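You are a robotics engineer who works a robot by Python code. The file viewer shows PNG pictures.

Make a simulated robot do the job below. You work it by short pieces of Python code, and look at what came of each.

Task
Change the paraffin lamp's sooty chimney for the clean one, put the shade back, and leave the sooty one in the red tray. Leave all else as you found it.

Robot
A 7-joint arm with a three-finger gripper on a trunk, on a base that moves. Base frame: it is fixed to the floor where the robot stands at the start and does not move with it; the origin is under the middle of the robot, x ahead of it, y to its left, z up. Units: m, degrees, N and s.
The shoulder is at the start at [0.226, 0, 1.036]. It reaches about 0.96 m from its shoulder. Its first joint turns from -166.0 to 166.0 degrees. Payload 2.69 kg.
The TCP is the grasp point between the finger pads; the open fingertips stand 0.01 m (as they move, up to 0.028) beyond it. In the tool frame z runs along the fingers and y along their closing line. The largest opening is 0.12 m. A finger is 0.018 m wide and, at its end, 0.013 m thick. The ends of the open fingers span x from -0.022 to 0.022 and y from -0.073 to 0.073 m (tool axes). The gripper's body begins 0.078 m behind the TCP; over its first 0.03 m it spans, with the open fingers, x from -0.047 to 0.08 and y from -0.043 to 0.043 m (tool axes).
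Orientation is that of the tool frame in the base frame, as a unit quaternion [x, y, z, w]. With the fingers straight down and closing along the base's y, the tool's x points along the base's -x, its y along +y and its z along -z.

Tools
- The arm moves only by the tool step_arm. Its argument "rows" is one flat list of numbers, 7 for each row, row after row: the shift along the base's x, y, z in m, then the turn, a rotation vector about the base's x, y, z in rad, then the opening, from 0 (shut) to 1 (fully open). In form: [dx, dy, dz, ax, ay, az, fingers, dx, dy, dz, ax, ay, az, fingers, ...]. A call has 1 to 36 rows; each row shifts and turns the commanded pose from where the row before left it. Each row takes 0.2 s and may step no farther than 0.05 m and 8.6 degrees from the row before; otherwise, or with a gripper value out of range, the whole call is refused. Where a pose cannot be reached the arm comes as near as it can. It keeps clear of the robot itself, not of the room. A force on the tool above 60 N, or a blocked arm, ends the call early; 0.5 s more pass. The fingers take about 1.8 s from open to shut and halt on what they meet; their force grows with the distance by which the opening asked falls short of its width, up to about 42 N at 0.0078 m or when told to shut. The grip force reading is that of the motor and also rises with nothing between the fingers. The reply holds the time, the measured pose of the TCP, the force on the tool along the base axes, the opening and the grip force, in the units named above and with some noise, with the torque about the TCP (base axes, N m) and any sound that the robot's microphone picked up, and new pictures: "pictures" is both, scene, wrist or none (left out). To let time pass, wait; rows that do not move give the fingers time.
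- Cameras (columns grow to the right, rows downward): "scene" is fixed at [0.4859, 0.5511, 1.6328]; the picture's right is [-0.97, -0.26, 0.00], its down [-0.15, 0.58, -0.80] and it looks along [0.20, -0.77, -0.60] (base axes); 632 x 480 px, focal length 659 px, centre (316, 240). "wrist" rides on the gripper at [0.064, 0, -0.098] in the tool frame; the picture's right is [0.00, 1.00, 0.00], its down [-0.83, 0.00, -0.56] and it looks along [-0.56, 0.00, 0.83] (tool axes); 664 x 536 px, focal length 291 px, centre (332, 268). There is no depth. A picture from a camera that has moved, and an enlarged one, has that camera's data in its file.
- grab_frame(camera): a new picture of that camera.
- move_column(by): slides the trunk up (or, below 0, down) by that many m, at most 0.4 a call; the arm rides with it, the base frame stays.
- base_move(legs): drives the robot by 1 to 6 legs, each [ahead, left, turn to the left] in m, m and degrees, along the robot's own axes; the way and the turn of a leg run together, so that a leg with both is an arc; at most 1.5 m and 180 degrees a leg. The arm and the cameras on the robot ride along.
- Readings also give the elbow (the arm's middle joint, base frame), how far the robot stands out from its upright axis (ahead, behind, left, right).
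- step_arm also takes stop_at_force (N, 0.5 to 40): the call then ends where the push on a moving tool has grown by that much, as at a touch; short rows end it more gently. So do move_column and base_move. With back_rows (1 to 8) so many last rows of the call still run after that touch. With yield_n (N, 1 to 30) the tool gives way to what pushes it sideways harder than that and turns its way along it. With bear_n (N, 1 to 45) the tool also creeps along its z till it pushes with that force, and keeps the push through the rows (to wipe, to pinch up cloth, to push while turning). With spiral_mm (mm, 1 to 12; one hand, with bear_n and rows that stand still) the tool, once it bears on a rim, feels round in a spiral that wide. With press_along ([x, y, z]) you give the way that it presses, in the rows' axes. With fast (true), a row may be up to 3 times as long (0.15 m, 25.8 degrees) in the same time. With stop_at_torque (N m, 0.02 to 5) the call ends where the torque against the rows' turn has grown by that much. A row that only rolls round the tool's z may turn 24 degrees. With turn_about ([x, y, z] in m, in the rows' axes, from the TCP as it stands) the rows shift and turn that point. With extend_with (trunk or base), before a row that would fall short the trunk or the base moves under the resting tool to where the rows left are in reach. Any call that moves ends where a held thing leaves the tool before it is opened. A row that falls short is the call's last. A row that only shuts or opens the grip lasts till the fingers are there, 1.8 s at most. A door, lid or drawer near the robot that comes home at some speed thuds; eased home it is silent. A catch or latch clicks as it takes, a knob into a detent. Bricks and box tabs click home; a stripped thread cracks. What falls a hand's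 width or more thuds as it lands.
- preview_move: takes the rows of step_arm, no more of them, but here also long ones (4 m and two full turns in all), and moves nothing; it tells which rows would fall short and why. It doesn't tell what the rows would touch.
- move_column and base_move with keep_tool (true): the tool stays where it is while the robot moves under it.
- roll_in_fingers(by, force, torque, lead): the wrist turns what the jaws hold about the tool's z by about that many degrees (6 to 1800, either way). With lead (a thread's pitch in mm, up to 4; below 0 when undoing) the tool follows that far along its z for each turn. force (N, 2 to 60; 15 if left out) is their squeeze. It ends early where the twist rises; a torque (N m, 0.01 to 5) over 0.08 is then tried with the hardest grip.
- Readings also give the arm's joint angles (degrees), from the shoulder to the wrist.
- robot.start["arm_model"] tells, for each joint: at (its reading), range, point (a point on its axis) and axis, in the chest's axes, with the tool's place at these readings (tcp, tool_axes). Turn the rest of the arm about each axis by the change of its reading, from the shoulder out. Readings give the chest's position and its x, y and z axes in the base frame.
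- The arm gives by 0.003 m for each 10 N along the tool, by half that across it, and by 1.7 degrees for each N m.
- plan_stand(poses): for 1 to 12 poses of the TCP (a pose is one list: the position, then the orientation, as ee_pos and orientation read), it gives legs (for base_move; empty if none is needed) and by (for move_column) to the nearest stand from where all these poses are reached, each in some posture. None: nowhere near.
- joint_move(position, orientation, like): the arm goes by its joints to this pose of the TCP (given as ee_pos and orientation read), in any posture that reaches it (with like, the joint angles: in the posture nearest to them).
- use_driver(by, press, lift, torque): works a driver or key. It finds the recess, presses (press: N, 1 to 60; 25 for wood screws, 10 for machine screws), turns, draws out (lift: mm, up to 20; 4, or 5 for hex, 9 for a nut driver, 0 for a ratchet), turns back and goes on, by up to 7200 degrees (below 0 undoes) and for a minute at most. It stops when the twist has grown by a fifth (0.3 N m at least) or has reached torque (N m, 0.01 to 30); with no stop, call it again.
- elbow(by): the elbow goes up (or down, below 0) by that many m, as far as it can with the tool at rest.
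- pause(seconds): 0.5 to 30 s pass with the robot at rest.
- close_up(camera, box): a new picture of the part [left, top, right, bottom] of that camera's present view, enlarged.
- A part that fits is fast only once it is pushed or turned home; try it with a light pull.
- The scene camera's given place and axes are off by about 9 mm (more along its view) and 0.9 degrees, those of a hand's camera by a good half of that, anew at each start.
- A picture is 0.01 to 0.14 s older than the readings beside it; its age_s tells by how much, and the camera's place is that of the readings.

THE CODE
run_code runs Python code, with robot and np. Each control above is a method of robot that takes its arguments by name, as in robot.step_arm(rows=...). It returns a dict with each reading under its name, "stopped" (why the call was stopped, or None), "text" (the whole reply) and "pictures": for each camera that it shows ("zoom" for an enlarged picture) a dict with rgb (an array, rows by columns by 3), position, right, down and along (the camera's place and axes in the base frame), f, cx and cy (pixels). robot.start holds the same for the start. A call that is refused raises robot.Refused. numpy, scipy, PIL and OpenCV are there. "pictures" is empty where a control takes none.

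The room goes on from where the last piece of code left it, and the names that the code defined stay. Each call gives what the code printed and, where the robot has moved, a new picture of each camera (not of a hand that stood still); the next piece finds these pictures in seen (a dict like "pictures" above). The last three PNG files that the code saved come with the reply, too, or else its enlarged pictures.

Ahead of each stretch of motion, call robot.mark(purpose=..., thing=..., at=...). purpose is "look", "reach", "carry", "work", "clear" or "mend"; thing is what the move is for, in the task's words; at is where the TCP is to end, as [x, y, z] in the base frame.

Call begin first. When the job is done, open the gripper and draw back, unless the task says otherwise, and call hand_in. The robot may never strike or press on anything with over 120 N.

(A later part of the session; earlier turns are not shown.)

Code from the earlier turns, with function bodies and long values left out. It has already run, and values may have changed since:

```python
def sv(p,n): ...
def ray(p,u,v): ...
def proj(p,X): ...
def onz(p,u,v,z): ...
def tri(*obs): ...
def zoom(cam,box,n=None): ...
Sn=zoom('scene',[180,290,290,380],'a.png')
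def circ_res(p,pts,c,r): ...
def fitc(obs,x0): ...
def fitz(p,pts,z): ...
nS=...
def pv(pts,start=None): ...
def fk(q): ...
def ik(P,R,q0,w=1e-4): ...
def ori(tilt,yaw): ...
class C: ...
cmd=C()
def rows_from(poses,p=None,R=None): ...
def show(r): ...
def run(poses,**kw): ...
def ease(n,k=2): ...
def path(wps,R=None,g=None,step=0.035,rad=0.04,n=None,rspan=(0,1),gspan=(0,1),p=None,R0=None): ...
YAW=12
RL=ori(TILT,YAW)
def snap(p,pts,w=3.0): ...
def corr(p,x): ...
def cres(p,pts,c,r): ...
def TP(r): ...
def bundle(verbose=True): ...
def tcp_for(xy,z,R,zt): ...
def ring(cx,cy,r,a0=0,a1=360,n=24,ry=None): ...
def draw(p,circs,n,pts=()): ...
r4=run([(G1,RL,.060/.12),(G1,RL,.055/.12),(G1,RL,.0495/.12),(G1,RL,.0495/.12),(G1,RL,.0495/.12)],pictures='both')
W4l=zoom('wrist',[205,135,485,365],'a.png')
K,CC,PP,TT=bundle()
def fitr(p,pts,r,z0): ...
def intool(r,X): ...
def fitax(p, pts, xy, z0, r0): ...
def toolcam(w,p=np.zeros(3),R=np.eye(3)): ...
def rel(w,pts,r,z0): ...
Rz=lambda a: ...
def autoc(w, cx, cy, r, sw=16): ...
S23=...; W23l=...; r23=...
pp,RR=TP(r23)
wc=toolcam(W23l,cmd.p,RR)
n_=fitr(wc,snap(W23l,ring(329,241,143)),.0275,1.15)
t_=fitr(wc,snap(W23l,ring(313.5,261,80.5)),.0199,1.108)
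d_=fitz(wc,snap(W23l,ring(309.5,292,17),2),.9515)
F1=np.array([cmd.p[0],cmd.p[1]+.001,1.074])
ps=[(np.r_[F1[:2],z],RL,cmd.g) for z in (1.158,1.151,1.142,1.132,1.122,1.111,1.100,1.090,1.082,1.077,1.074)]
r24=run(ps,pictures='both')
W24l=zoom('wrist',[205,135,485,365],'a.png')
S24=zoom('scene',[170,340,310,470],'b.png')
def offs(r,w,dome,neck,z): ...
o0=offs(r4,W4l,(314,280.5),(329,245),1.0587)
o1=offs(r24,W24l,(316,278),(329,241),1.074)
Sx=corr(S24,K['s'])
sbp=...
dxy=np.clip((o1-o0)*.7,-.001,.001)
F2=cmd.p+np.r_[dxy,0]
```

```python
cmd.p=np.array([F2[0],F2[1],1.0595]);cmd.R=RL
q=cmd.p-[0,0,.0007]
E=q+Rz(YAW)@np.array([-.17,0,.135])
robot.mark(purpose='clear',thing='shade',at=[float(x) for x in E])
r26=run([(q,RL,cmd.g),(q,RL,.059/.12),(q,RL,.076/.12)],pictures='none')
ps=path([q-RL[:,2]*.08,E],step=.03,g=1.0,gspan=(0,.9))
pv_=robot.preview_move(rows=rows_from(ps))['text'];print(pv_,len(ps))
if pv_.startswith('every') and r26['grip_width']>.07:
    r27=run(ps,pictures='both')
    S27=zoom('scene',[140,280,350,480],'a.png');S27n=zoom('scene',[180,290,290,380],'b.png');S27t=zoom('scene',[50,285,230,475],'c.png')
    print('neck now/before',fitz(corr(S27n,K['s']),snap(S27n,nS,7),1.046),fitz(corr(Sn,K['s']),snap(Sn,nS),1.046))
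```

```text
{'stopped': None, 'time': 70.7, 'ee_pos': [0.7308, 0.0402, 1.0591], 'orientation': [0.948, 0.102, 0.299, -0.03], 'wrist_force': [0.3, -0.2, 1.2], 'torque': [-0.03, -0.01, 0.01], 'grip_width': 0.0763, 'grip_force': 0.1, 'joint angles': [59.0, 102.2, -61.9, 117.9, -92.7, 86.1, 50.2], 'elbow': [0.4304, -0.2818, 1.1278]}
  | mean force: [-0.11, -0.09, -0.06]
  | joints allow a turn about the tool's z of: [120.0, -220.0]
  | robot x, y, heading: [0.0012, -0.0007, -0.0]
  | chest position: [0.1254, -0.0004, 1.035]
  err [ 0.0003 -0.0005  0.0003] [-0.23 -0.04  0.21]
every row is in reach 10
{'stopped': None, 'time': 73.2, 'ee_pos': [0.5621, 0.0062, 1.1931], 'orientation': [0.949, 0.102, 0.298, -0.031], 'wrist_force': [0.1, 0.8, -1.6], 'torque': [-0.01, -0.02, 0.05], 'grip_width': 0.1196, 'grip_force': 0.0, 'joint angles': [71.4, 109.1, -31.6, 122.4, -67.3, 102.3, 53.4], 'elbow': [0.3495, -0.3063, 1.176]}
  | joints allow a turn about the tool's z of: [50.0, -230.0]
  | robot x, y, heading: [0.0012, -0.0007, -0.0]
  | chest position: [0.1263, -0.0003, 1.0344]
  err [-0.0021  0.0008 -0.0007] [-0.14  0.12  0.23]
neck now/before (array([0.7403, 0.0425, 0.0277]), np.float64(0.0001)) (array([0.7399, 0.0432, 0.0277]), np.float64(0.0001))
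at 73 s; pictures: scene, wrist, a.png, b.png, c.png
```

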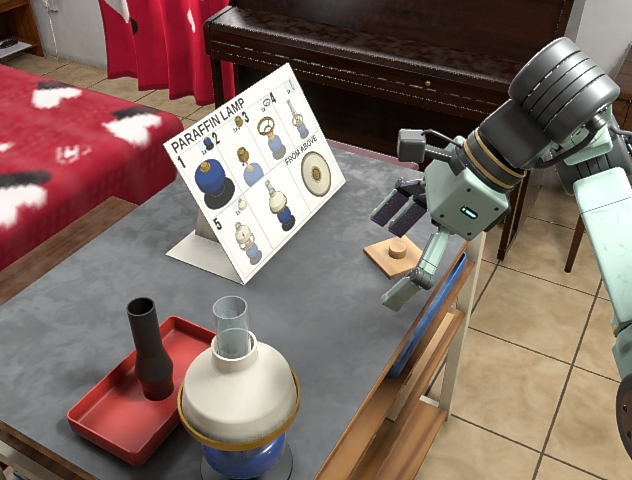

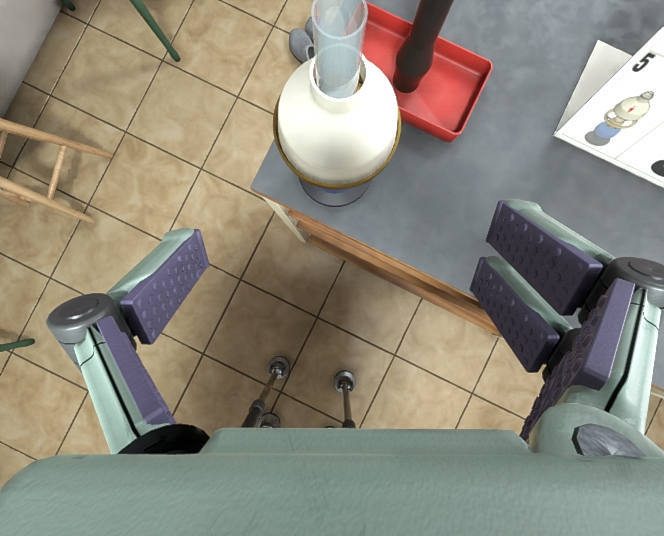

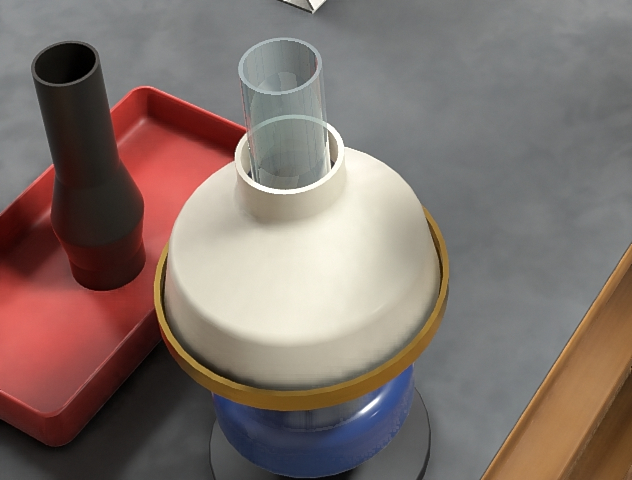

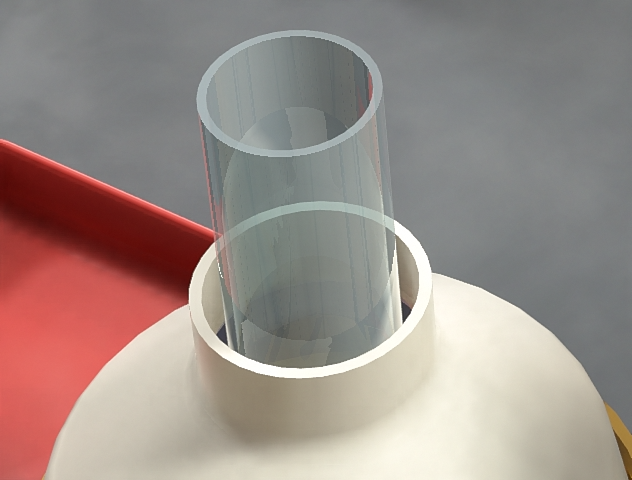

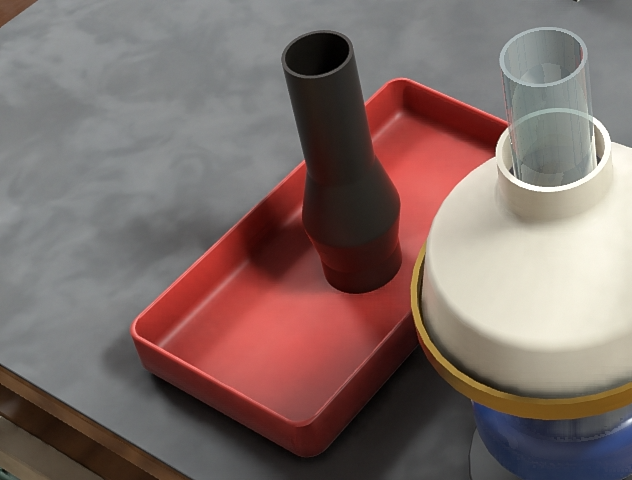

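Request:
hand_in()

```text
Handed in.
```

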